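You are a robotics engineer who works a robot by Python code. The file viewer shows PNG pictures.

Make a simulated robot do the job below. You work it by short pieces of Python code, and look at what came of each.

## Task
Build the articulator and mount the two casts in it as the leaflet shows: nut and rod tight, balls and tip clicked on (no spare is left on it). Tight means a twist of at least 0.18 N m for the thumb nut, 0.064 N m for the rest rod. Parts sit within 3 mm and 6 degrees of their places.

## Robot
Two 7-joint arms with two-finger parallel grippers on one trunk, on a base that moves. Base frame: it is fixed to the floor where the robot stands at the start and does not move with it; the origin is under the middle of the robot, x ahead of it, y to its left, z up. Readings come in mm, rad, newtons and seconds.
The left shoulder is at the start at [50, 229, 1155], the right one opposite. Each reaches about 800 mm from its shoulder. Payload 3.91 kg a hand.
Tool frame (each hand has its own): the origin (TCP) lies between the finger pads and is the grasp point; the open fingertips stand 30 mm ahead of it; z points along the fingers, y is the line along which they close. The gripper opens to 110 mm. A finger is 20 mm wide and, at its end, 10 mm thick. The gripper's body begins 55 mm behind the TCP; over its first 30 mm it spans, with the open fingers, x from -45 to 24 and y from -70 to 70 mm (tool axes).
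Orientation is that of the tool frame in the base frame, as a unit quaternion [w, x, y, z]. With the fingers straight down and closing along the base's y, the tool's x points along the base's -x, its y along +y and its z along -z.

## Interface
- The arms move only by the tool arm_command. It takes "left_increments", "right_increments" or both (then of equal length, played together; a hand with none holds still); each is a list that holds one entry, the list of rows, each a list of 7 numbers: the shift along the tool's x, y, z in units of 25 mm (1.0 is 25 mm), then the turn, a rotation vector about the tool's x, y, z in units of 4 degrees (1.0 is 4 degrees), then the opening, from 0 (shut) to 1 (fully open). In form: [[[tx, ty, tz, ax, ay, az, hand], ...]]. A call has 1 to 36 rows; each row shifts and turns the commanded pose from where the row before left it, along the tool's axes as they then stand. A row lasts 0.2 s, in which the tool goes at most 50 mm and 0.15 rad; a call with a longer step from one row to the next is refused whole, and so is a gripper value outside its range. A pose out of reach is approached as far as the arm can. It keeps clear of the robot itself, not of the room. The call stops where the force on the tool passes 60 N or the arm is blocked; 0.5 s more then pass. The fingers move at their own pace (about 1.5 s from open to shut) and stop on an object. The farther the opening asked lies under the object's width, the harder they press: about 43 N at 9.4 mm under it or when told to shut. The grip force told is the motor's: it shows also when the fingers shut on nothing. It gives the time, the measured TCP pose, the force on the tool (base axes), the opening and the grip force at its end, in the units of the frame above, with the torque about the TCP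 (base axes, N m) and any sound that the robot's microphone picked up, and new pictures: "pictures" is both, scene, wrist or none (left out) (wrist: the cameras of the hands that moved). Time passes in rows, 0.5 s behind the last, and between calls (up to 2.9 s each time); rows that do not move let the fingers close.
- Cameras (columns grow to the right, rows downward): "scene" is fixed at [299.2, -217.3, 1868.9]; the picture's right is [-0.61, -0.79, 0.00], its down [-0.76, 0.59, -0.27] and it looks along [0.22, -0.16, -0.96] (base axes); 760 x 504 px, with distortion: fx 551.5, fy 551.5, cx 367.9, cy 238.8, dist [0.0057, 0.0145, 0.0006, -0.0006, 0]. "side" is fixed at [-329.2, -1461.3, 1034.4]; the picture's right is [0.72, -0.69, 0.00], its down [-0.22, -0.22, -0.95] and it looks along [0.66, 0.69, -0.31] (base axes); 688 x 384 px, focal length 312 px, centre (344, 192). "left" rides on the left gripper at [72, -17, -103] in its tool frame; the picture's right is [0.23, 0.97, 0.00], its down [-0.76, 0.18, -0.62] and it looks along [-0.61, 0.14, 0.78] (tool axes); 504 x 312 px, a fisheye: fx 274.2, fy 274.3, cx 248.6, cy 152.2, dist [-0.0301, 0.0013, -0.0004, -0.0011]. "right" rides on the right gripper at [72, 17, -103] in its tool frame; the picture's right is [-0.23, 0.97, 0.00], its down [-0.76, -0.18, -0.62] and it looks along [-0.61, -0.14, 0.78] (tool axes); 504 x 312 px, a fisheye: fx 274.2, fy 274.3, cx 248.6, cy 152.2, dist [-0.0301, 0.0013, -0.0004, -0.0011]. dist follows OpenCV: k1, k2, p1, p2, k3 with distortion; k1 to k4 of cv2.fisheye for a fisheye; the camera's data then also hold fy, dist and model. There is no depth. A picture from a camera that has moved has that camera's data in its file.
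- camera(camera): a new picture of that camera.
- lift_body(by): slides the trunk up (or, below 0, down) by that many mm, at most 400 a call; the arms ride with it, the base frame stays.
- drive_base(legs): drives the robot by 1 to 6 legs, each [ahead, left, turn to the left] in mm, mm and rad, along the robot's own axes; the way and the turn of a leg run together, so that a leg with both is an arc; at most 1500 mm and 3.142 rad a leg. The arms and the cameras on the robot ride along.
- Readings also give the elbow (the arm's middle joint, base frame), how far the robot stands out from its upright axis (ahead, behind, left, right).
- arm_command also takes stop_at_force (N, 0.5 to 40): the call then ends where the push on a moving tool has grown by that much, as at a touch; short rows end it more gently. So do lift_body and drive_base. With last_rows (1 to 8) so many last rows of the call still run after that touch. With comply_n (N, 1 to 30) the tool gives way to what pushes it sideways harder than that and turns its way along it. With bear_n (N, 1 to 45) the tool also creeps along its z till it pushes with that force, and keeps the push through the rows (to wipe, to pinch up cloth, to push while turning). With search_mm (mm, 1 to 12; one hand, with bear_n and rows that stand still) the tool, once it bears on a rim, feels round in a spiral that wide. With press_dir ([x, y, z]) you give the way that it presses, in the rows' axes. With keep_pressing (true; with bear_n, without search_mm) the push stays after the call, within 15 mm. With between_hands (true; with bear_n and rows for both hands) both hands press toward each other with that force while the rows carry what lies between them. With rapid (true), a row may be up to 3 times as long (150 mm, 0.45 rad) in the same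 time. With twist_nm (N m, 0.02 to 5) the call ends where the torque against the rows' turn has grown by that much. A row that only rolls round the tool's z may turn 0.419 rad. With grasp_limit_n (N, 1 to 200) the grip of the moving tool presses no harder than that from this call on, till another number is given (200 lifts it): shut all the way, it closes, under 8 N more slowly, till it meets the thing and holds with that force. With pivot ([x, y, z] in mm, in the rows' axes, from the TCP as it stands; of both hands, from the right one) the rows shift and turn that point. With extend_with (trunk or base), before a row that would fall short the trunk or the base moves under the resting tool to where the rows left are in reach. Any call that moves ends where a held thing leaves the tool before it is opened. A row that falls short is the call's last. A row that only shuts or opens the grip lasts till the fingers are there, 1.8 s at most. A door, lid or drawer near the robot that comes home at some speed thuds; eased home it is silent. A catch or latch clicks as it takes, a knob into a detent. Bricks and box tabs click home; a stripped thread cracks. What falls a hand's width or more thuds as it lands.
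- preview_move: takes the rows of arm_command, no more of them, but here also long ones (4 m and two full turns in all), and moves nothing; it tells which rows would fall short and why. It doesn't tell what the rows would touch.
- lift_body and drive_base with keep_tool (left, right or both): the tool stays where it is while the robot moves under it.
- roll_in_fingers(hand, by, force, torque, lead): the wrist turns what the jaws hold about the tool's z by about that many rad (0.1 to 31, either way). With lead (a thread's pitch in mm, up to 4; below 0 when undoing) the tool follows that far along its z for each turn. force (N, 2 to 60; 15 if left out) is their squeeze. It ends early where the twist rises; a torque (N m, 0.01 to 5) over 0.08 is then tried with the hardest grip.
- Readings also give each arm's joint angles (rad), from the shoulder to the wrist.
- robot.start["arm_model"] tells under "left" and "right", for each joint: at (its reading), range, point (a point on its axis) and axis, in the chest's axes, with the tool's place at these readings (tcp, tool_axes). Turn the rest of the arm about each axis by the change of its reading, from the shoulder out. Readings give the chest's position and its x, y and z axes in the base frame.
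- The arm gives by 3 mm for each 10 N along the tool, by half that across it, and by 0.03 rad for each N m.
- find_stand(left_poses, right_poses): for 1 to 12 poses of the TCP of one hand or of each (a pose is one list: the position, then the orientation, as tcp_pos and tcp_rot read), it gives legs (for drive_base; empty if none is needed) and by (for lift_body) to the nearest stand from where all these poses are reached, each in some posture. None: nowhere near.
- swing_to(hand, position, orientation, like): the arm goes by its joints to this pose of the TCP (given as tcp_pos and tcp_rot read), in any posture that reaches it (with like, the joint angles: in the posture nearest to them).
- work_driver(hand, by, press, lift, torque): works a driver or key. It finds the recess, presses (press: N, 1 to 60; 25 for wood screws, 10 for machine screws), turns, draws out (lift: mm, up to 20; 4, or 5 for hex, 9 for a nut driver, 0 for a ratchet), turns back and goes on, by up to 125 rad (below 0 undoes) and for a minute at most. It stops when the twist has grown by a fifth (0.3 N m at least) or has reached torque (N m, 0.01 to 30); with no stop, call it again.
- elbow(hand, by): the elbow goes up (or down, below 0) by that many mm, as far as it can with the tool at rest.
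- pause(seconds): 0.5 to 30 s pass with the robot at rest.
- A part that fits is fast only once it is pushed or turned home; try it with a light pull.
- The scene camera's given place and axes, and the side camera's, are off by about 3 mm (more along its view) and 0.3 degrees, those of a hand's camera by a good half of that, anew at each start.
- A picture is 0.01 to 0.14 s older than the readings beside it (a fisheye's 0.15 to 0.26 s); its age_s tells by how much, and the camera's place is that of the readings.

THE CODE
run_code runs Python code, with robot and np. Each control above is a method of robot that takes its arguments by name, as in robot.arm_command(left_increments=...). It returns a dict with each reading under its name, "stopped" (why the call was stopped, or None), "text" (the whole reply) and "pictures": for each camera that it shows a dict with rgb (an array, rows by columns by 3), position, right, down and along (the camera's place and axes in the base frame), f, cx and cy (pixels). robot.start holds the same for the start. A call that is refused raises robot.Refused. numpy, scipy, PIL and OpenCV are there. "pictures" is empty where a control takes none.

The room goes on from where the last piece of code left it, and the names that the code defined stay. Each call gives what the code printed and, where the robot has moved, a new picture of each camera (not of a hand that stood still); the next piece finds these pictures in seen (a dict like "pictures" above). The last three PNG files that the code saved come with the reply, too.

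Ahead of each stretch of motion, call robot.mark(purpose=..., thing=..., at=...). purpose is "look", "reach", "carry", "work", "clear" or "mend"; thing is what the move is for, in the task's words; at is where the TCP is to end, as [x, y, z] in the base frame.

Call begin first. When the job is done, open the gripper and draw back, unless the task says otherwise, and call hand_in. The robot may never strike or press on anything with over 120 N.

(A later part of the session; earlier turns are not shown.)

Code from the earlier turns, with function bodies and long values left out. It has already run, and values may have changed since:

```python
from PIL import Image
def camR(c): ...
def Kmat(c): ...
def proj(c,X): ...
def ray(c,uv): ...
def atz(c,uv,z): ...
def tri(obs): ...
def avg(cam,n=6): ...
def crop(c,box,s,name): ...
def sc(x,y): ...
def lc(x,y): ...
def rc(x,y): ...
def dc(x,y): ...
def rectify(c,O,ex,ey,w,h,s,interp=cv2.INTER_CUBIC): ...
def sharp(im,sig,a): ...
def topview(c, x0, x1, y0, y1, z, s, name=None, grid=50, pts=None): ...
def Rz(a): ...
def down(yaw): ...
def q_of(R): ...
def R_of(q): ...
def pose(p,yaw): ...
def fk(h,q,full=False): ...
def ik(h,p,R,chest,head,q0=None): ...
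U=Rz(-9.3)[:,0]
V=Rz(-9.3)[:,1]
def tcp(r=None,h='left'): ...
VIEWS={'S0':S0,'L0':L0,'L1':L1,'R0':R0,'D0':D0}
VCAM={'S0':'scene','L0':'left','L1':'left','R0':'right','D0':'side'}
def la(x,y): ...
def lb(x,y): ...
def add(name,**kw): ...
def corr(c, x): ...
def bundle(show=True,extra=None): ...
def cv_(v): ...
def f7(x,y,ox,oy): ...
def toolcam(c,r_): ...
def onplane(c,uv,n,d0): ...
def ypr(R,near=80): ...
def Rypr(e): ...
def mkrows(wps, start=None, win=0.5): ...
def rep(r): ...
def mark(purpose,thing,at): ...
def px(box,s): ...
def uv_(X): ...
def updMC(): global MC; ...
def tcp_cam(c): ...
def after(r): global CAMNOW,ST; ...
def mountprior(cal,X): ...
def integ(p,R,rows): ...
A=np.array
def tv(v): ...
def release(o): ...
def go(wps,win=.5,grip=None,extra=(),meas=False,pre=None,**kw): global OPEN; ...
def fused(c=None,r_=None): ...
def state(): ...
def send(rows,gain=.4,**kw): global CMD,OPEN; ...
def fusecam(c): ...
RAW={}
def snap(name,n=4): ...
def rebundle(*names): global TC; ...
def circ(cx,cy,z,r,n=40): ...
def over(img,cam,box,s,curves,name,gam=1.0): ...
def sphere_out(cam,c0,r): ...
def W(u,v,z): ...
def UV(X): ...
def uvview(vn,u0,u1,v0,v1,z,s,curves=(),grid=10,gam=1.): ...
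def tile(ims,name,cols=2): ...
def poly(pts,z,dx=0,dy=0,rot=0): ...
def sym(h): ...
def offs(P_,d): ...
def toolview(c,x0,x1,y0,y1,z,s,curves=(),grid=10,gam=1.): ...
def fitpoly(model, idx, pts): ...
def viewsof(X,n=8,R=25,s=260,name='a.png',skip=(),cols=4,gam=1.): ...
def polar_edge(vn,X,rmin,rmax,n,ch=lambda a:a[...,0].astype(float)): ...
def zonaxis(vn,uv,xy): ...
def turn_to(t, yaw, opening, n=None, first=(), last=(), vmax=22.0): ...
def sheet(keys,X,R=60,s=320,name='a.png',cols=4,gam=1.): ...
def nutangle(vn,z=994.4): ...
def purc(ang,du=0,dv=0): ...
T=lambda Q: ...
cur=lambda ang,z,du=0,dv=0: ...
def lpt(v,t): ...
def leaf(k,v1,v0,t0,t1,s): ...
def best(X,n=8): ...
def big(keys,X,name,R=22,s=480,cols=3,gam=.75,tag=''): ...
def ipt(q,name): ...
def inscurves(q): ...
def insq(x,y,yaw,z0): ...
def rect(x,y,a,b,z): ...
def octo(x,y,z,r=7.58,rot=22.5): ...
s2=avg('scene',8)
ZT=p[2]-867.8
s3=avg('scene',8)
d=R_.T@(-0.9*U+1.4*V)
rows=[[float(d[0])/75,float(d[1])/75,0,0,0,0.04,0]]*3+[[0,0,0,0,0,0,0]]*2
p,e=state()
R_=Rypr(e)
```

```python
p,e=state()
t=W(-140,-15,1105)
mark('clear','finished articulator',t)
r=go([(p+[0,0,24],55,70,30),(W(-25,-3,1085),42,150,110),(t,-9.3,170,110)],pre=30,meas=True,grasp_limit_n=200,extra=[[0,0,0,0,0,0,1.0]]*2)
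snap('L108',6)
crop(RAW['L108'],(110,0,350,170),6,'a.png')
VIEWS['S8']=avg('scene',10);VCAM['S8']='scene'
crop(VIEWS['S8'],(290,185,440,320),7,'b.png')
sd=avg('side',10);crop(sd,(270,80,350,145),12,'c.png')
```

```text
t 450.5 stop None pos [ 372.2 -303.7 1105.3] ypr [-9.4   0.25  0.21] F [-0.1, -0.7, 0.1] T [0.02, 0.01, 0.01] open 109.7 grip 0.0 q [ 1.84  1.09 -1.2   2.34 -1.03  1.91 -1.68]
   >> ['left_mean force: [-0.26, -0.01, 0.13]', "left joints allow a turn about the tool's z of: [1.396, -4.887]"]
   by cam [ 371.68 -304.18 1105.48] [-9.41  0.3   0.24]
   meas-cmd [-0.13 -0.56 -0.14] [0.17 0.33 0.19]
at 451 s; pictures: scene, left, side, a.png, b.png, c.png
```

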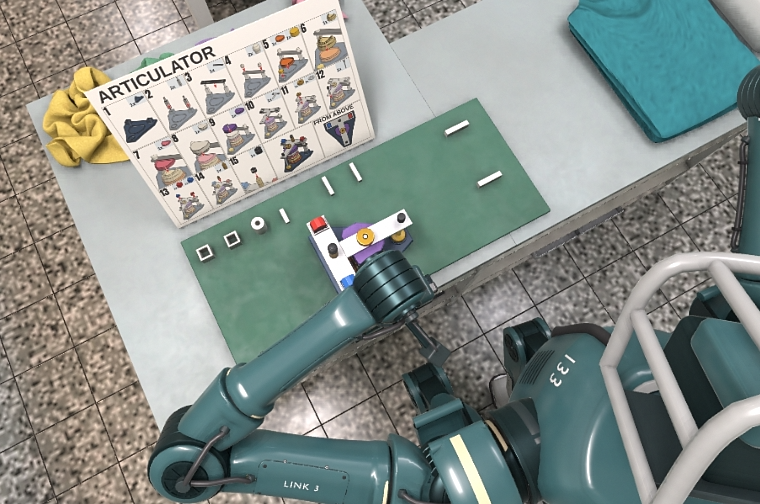

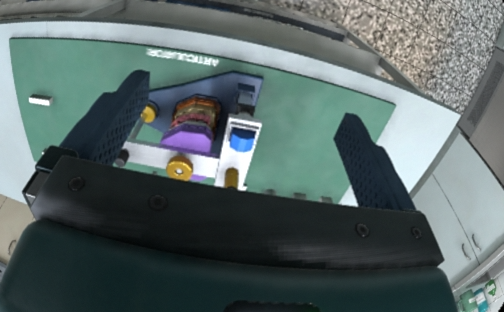

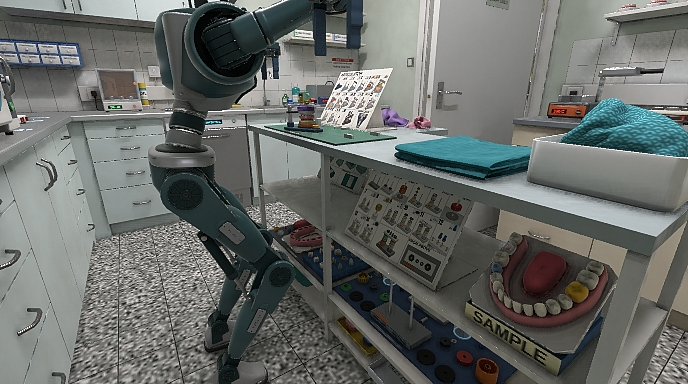

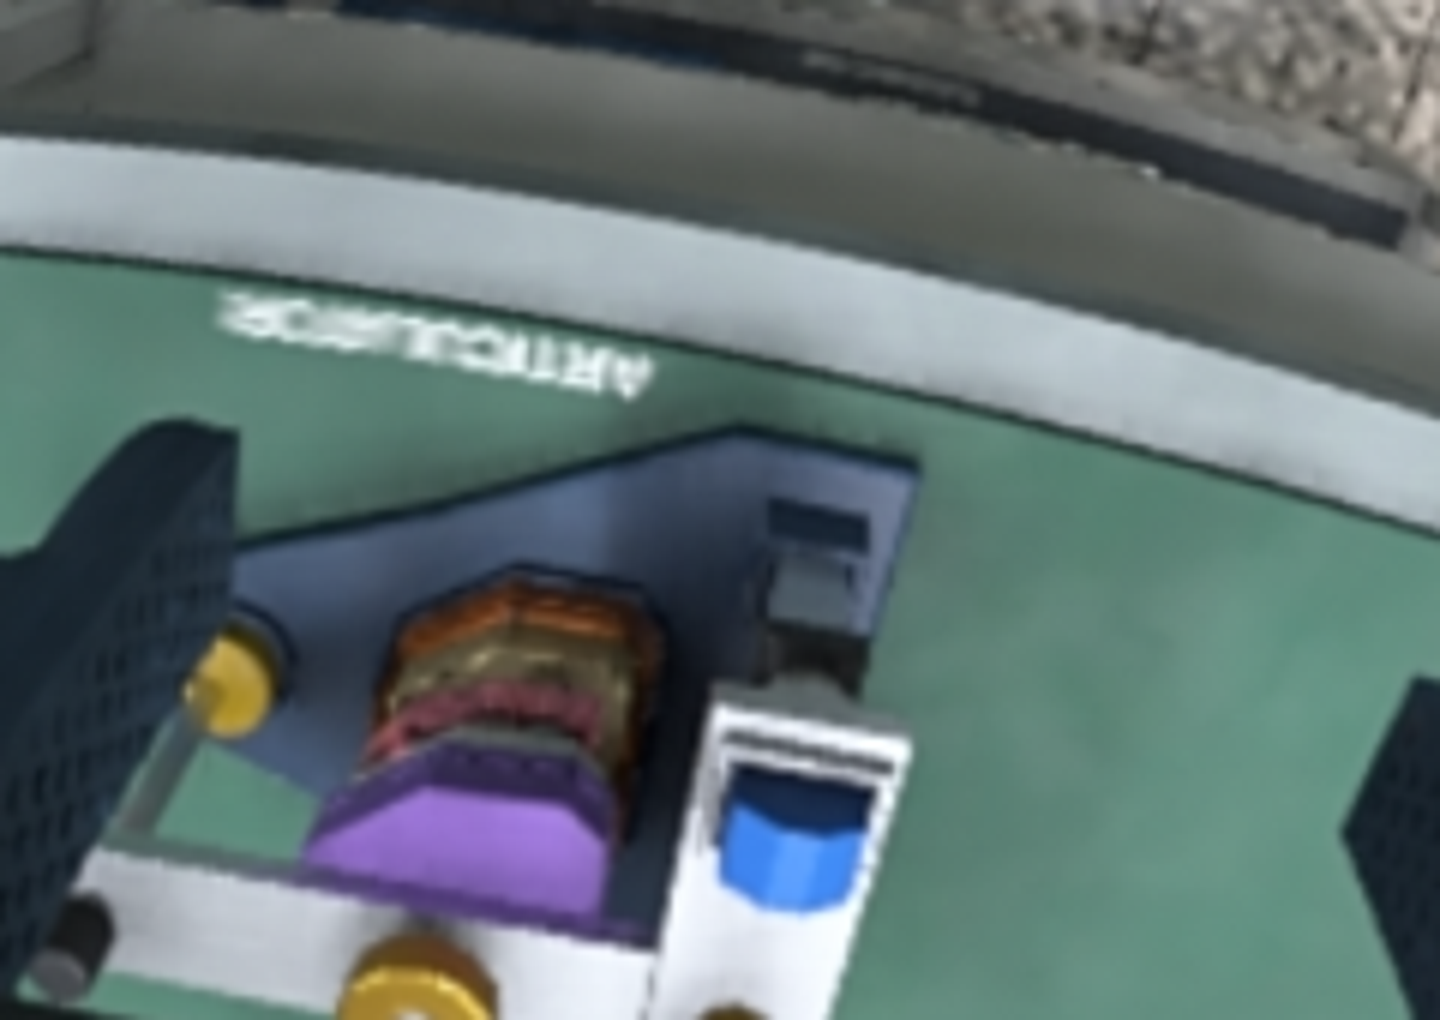

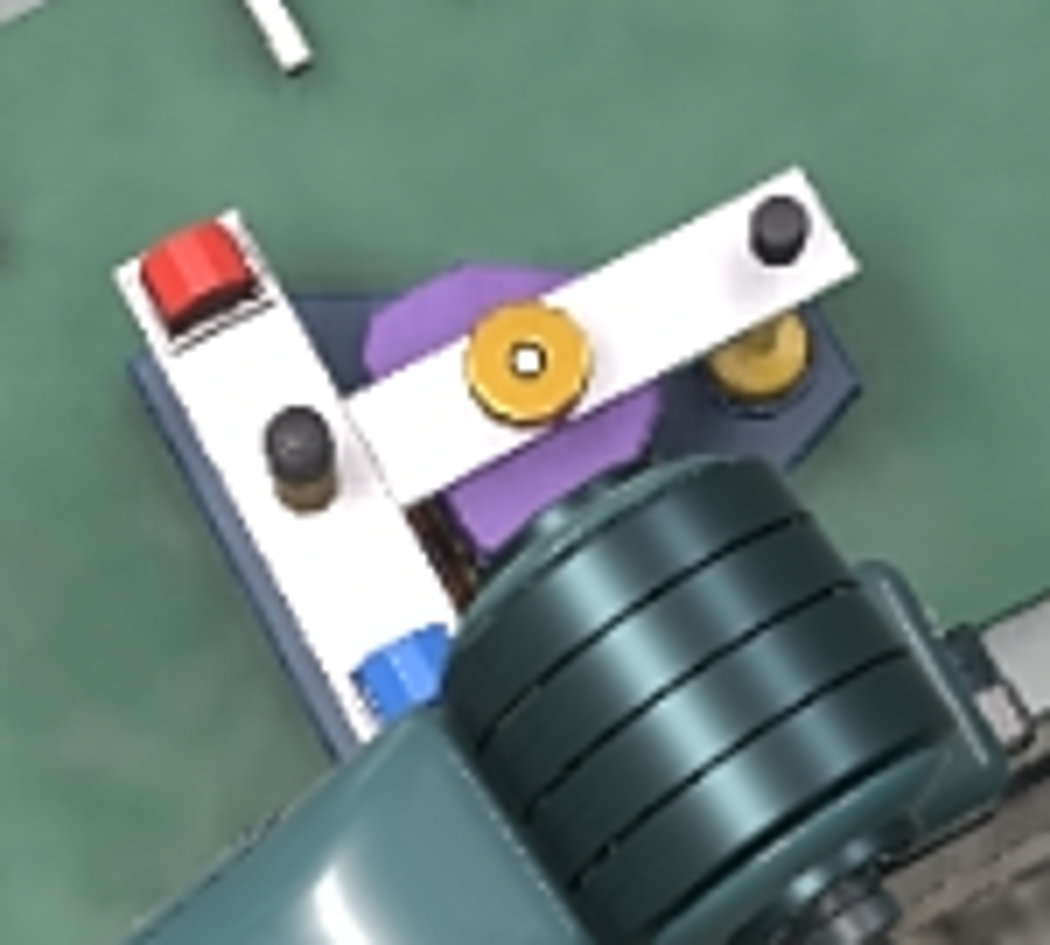

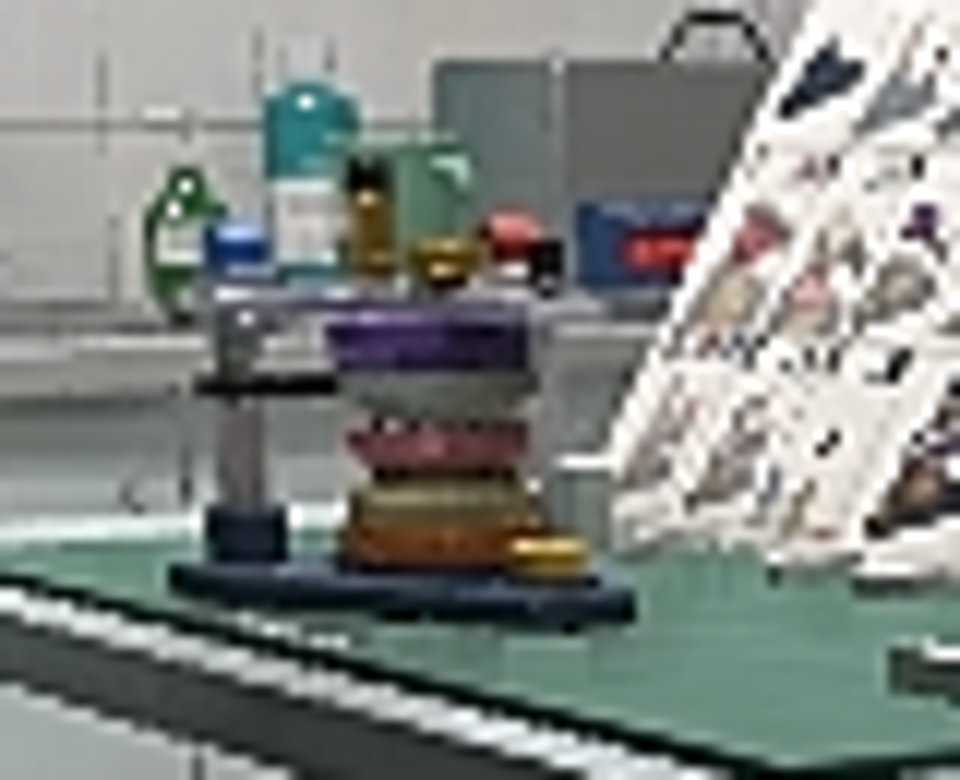

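```python
def pl(pts): return [tuple(a) for a in pts]
Tn=pl([(70,16.5),(70,-17.5),(15,-17.5),(15,-142.5),(-15,-142.5),(-15,-17.5),(-70,-17.5),(-70,16.5),(70,16.5)])
cc=lambda u,v,r:[(u+r*np.cos(a),v+r*np.sin(a)) for a in np.linspace(0,6.3,30)]
tile([uvview('S8',-80,80,-160,30,977.9,4.4,grid=20,curves=[Tn]),uvview('S8',-80,80,-160,30,969.6,4.4,grid=20,curves=[purc(2.5,0,-0.7)]),
      uvview('L108',-80,80,-160,30,977.9,4.4,grid=20,curves=[Tn]),uvview('L108',-80,80,-160,30,969.6,4.4,grid=20,curves=[purc(2.5,0,-0.7)])],'a.png',2)
tile([Image.fromarray(VIEWS['S0']['rgb']),Image.fromarray(VIEWS['S8']['rgb'])],'b.png',2)
tile([uvview(k,-22,22,-150,-106,896,10,grid=10,curves=[cc(-1,-128,4)]) for k in ('S8','L108')],'c.png',2)
```

```text
at 451 s; pictures: a.png, b.png, c.png
```

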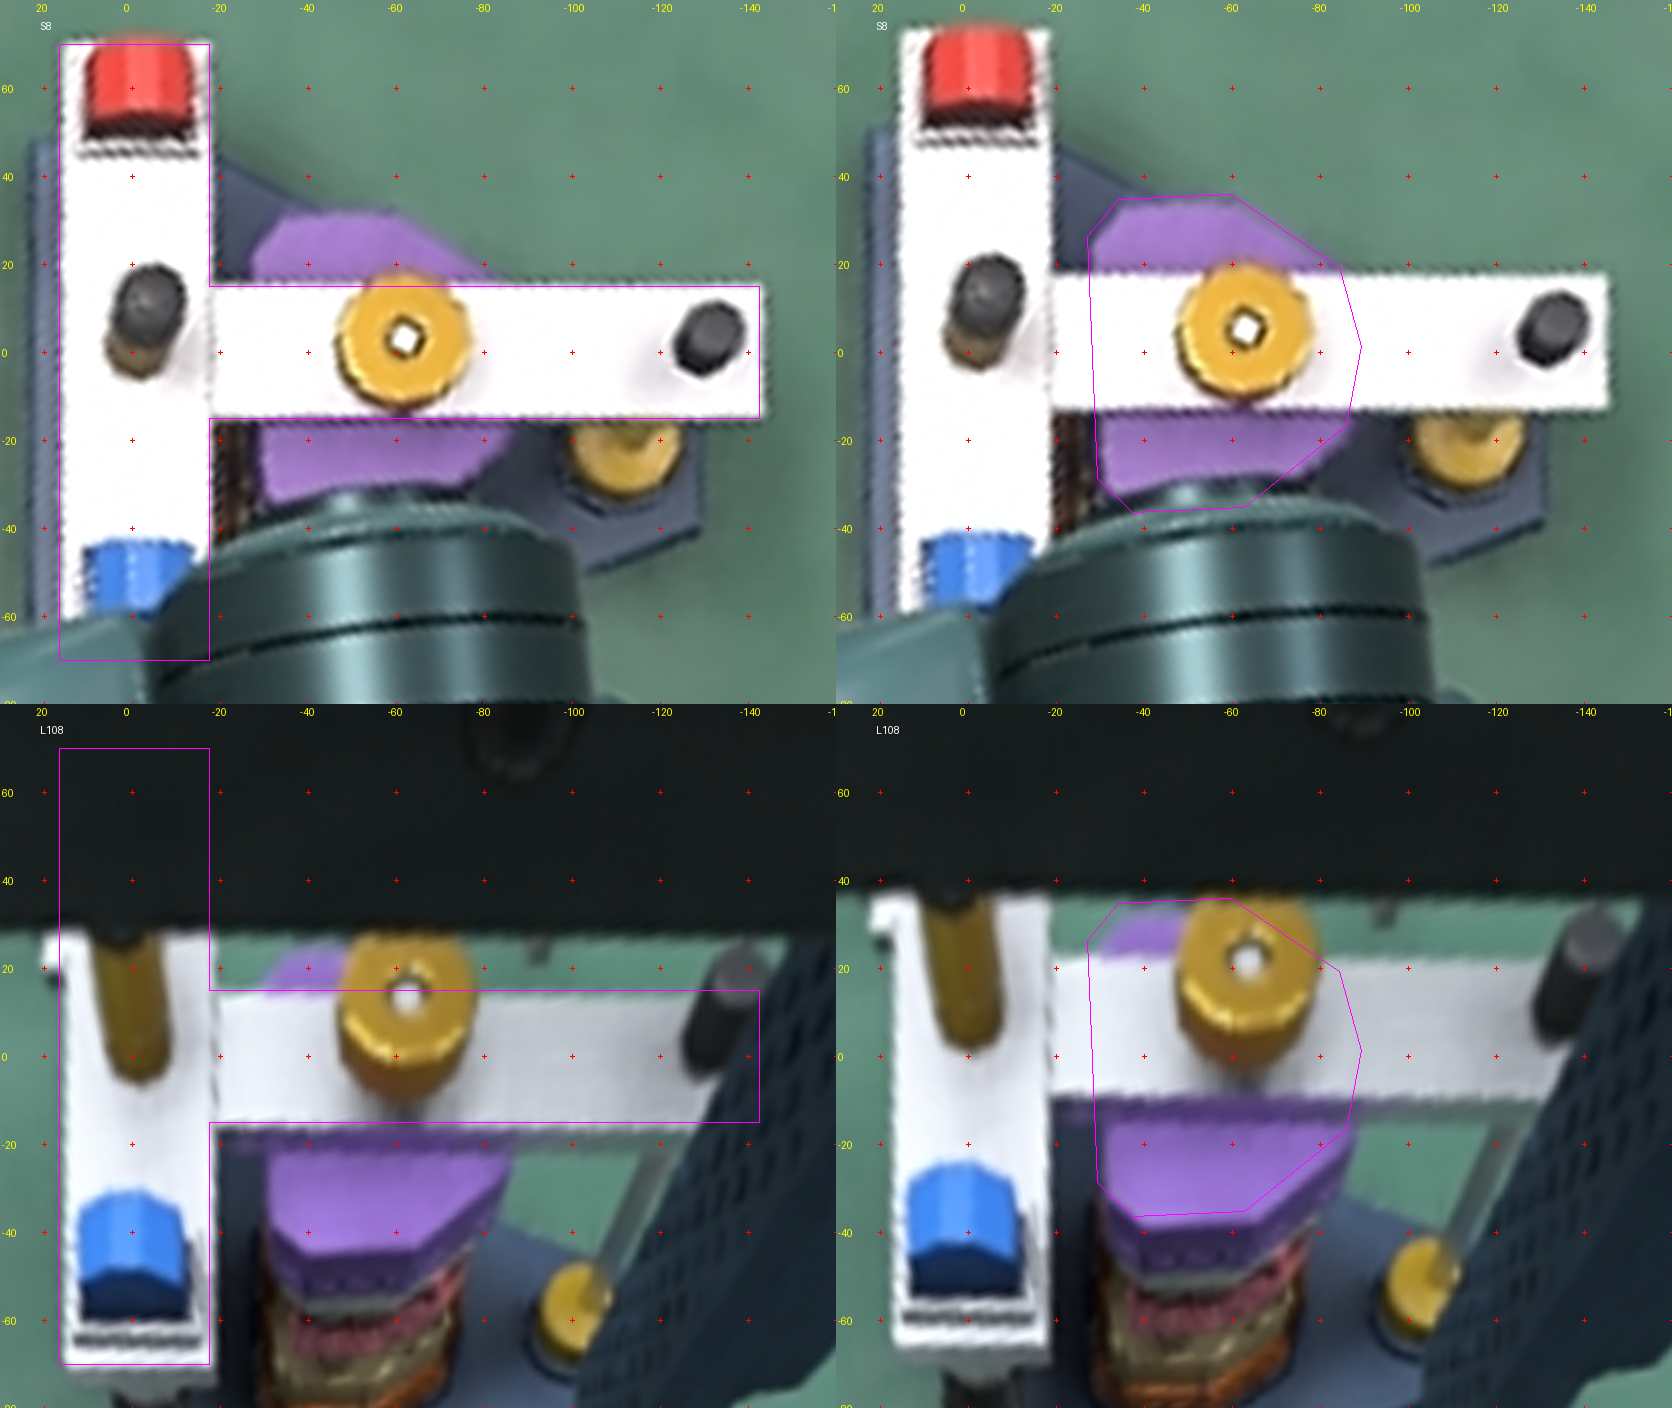

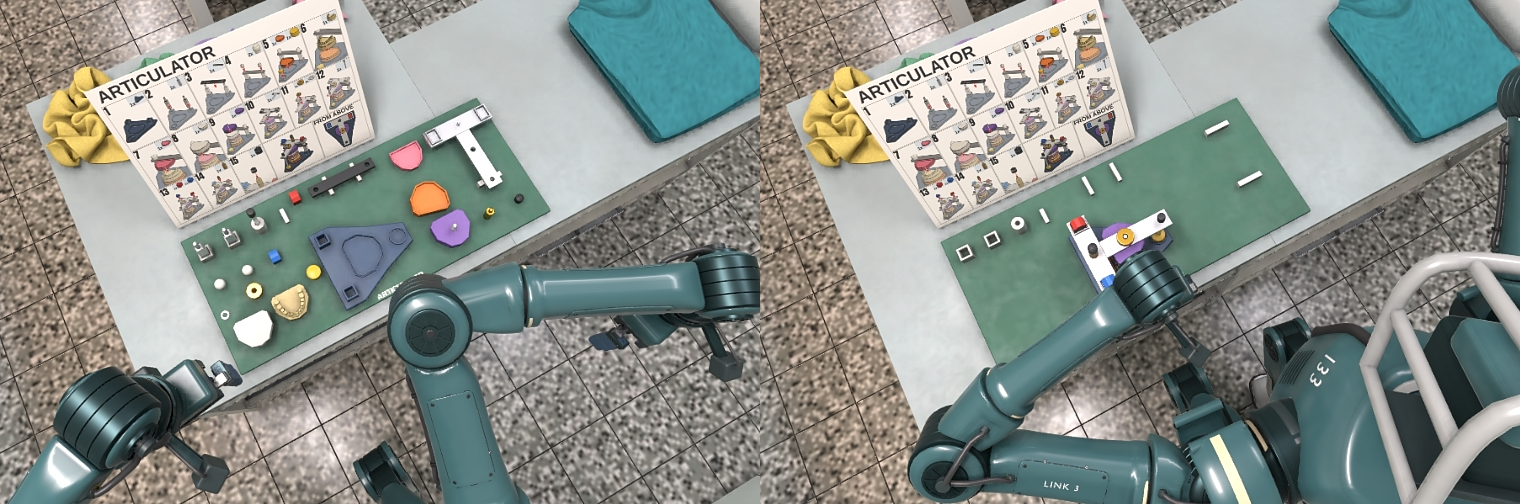

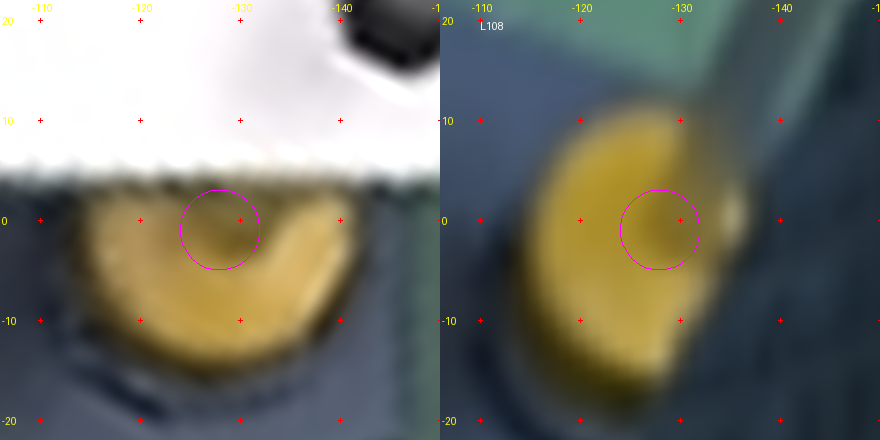

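```python
def wc(u,v,z,r): return A([W(a,b,z) for a,b in cc(u,v,r)])
def shaft(cam,a,b,r):
    d=b-a;n=np.cross(d,a-cam['position']);n/=np.linalg.norm(n);return [A([a+r*n,b+r*n]),A([a-r*n,b-r*n])]
c=cv_('L108');uv=proj(c,W(0,-129,920)[None])[0].round().astype(int);box=(uv[0]-28,uv[1]-30,uv[0]+26,uv[1]+44)
over(VIEWS['L108'],c,box,13,[wc(-1.5,-128,896,13.2),wc(0,-130,896,4)]+shaft(c,W(0,-130,896),W(0,-130,970),4)+[wc(0,-130,996.5,6.5)],'a.png',gam=.8)
crop(VIEWS['L108'],box,13,'b.png')
c=cv_('S8');uv=proj(c,W(0,-129,940)[None])[0].round().astype(int);box=(uv[0]-16,uv[1]-20,uv[0]+16,uv[1]+20)
over(VIEWS['S8'],c,box,24,[wc(-1,-127.8,896,13.2),wc(0,-129.5,896,4),wc(0,-129.5,996.5,6.5),wc(0,-129.5,982.5,6.5)],'c.png')
```

```text
at 451 s; pictures: a.png, b.png, c.png
```

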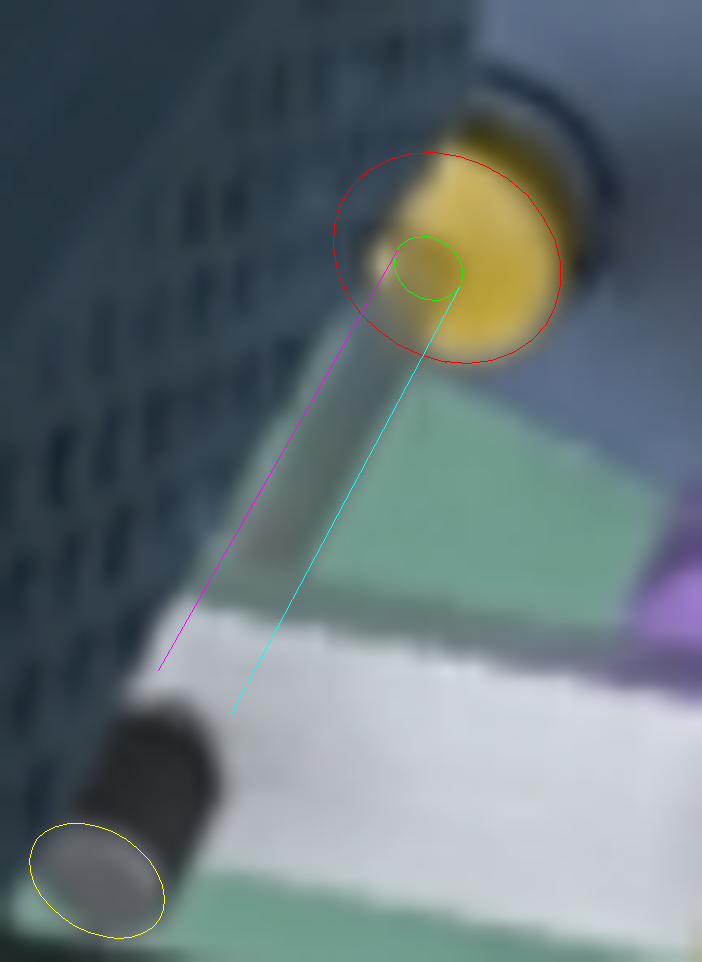

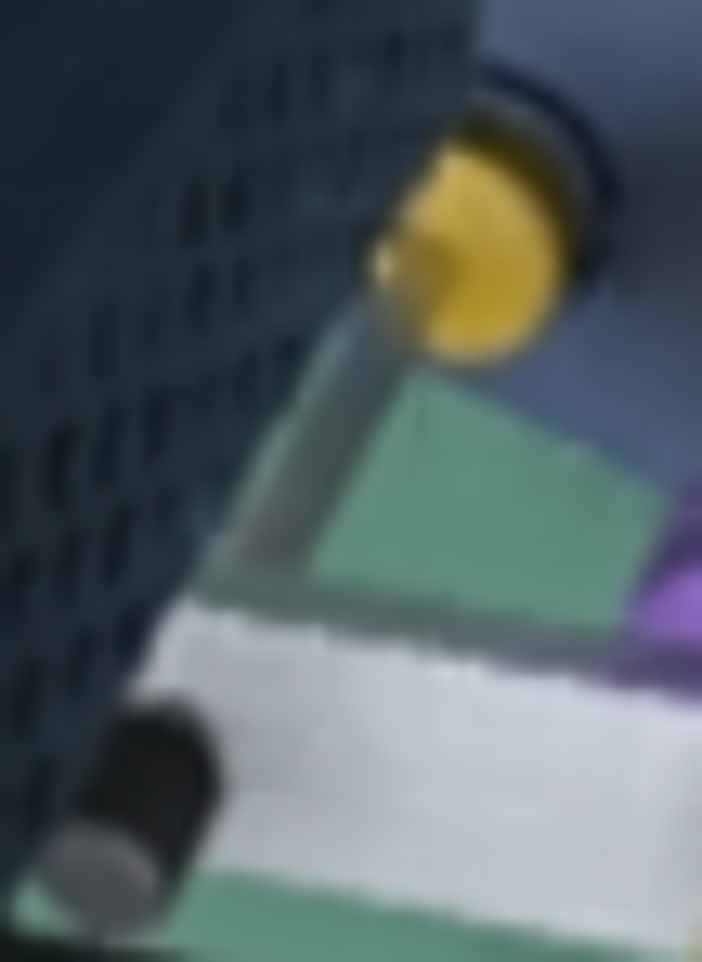

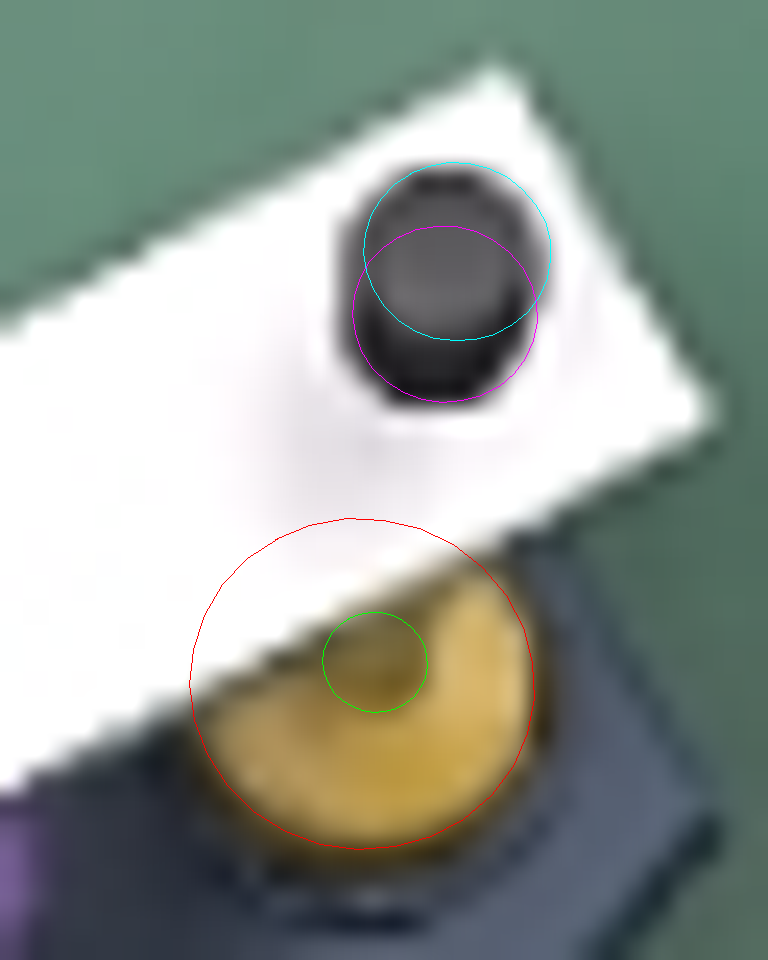

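Request:
hand_in()

```text
Handed in.
```

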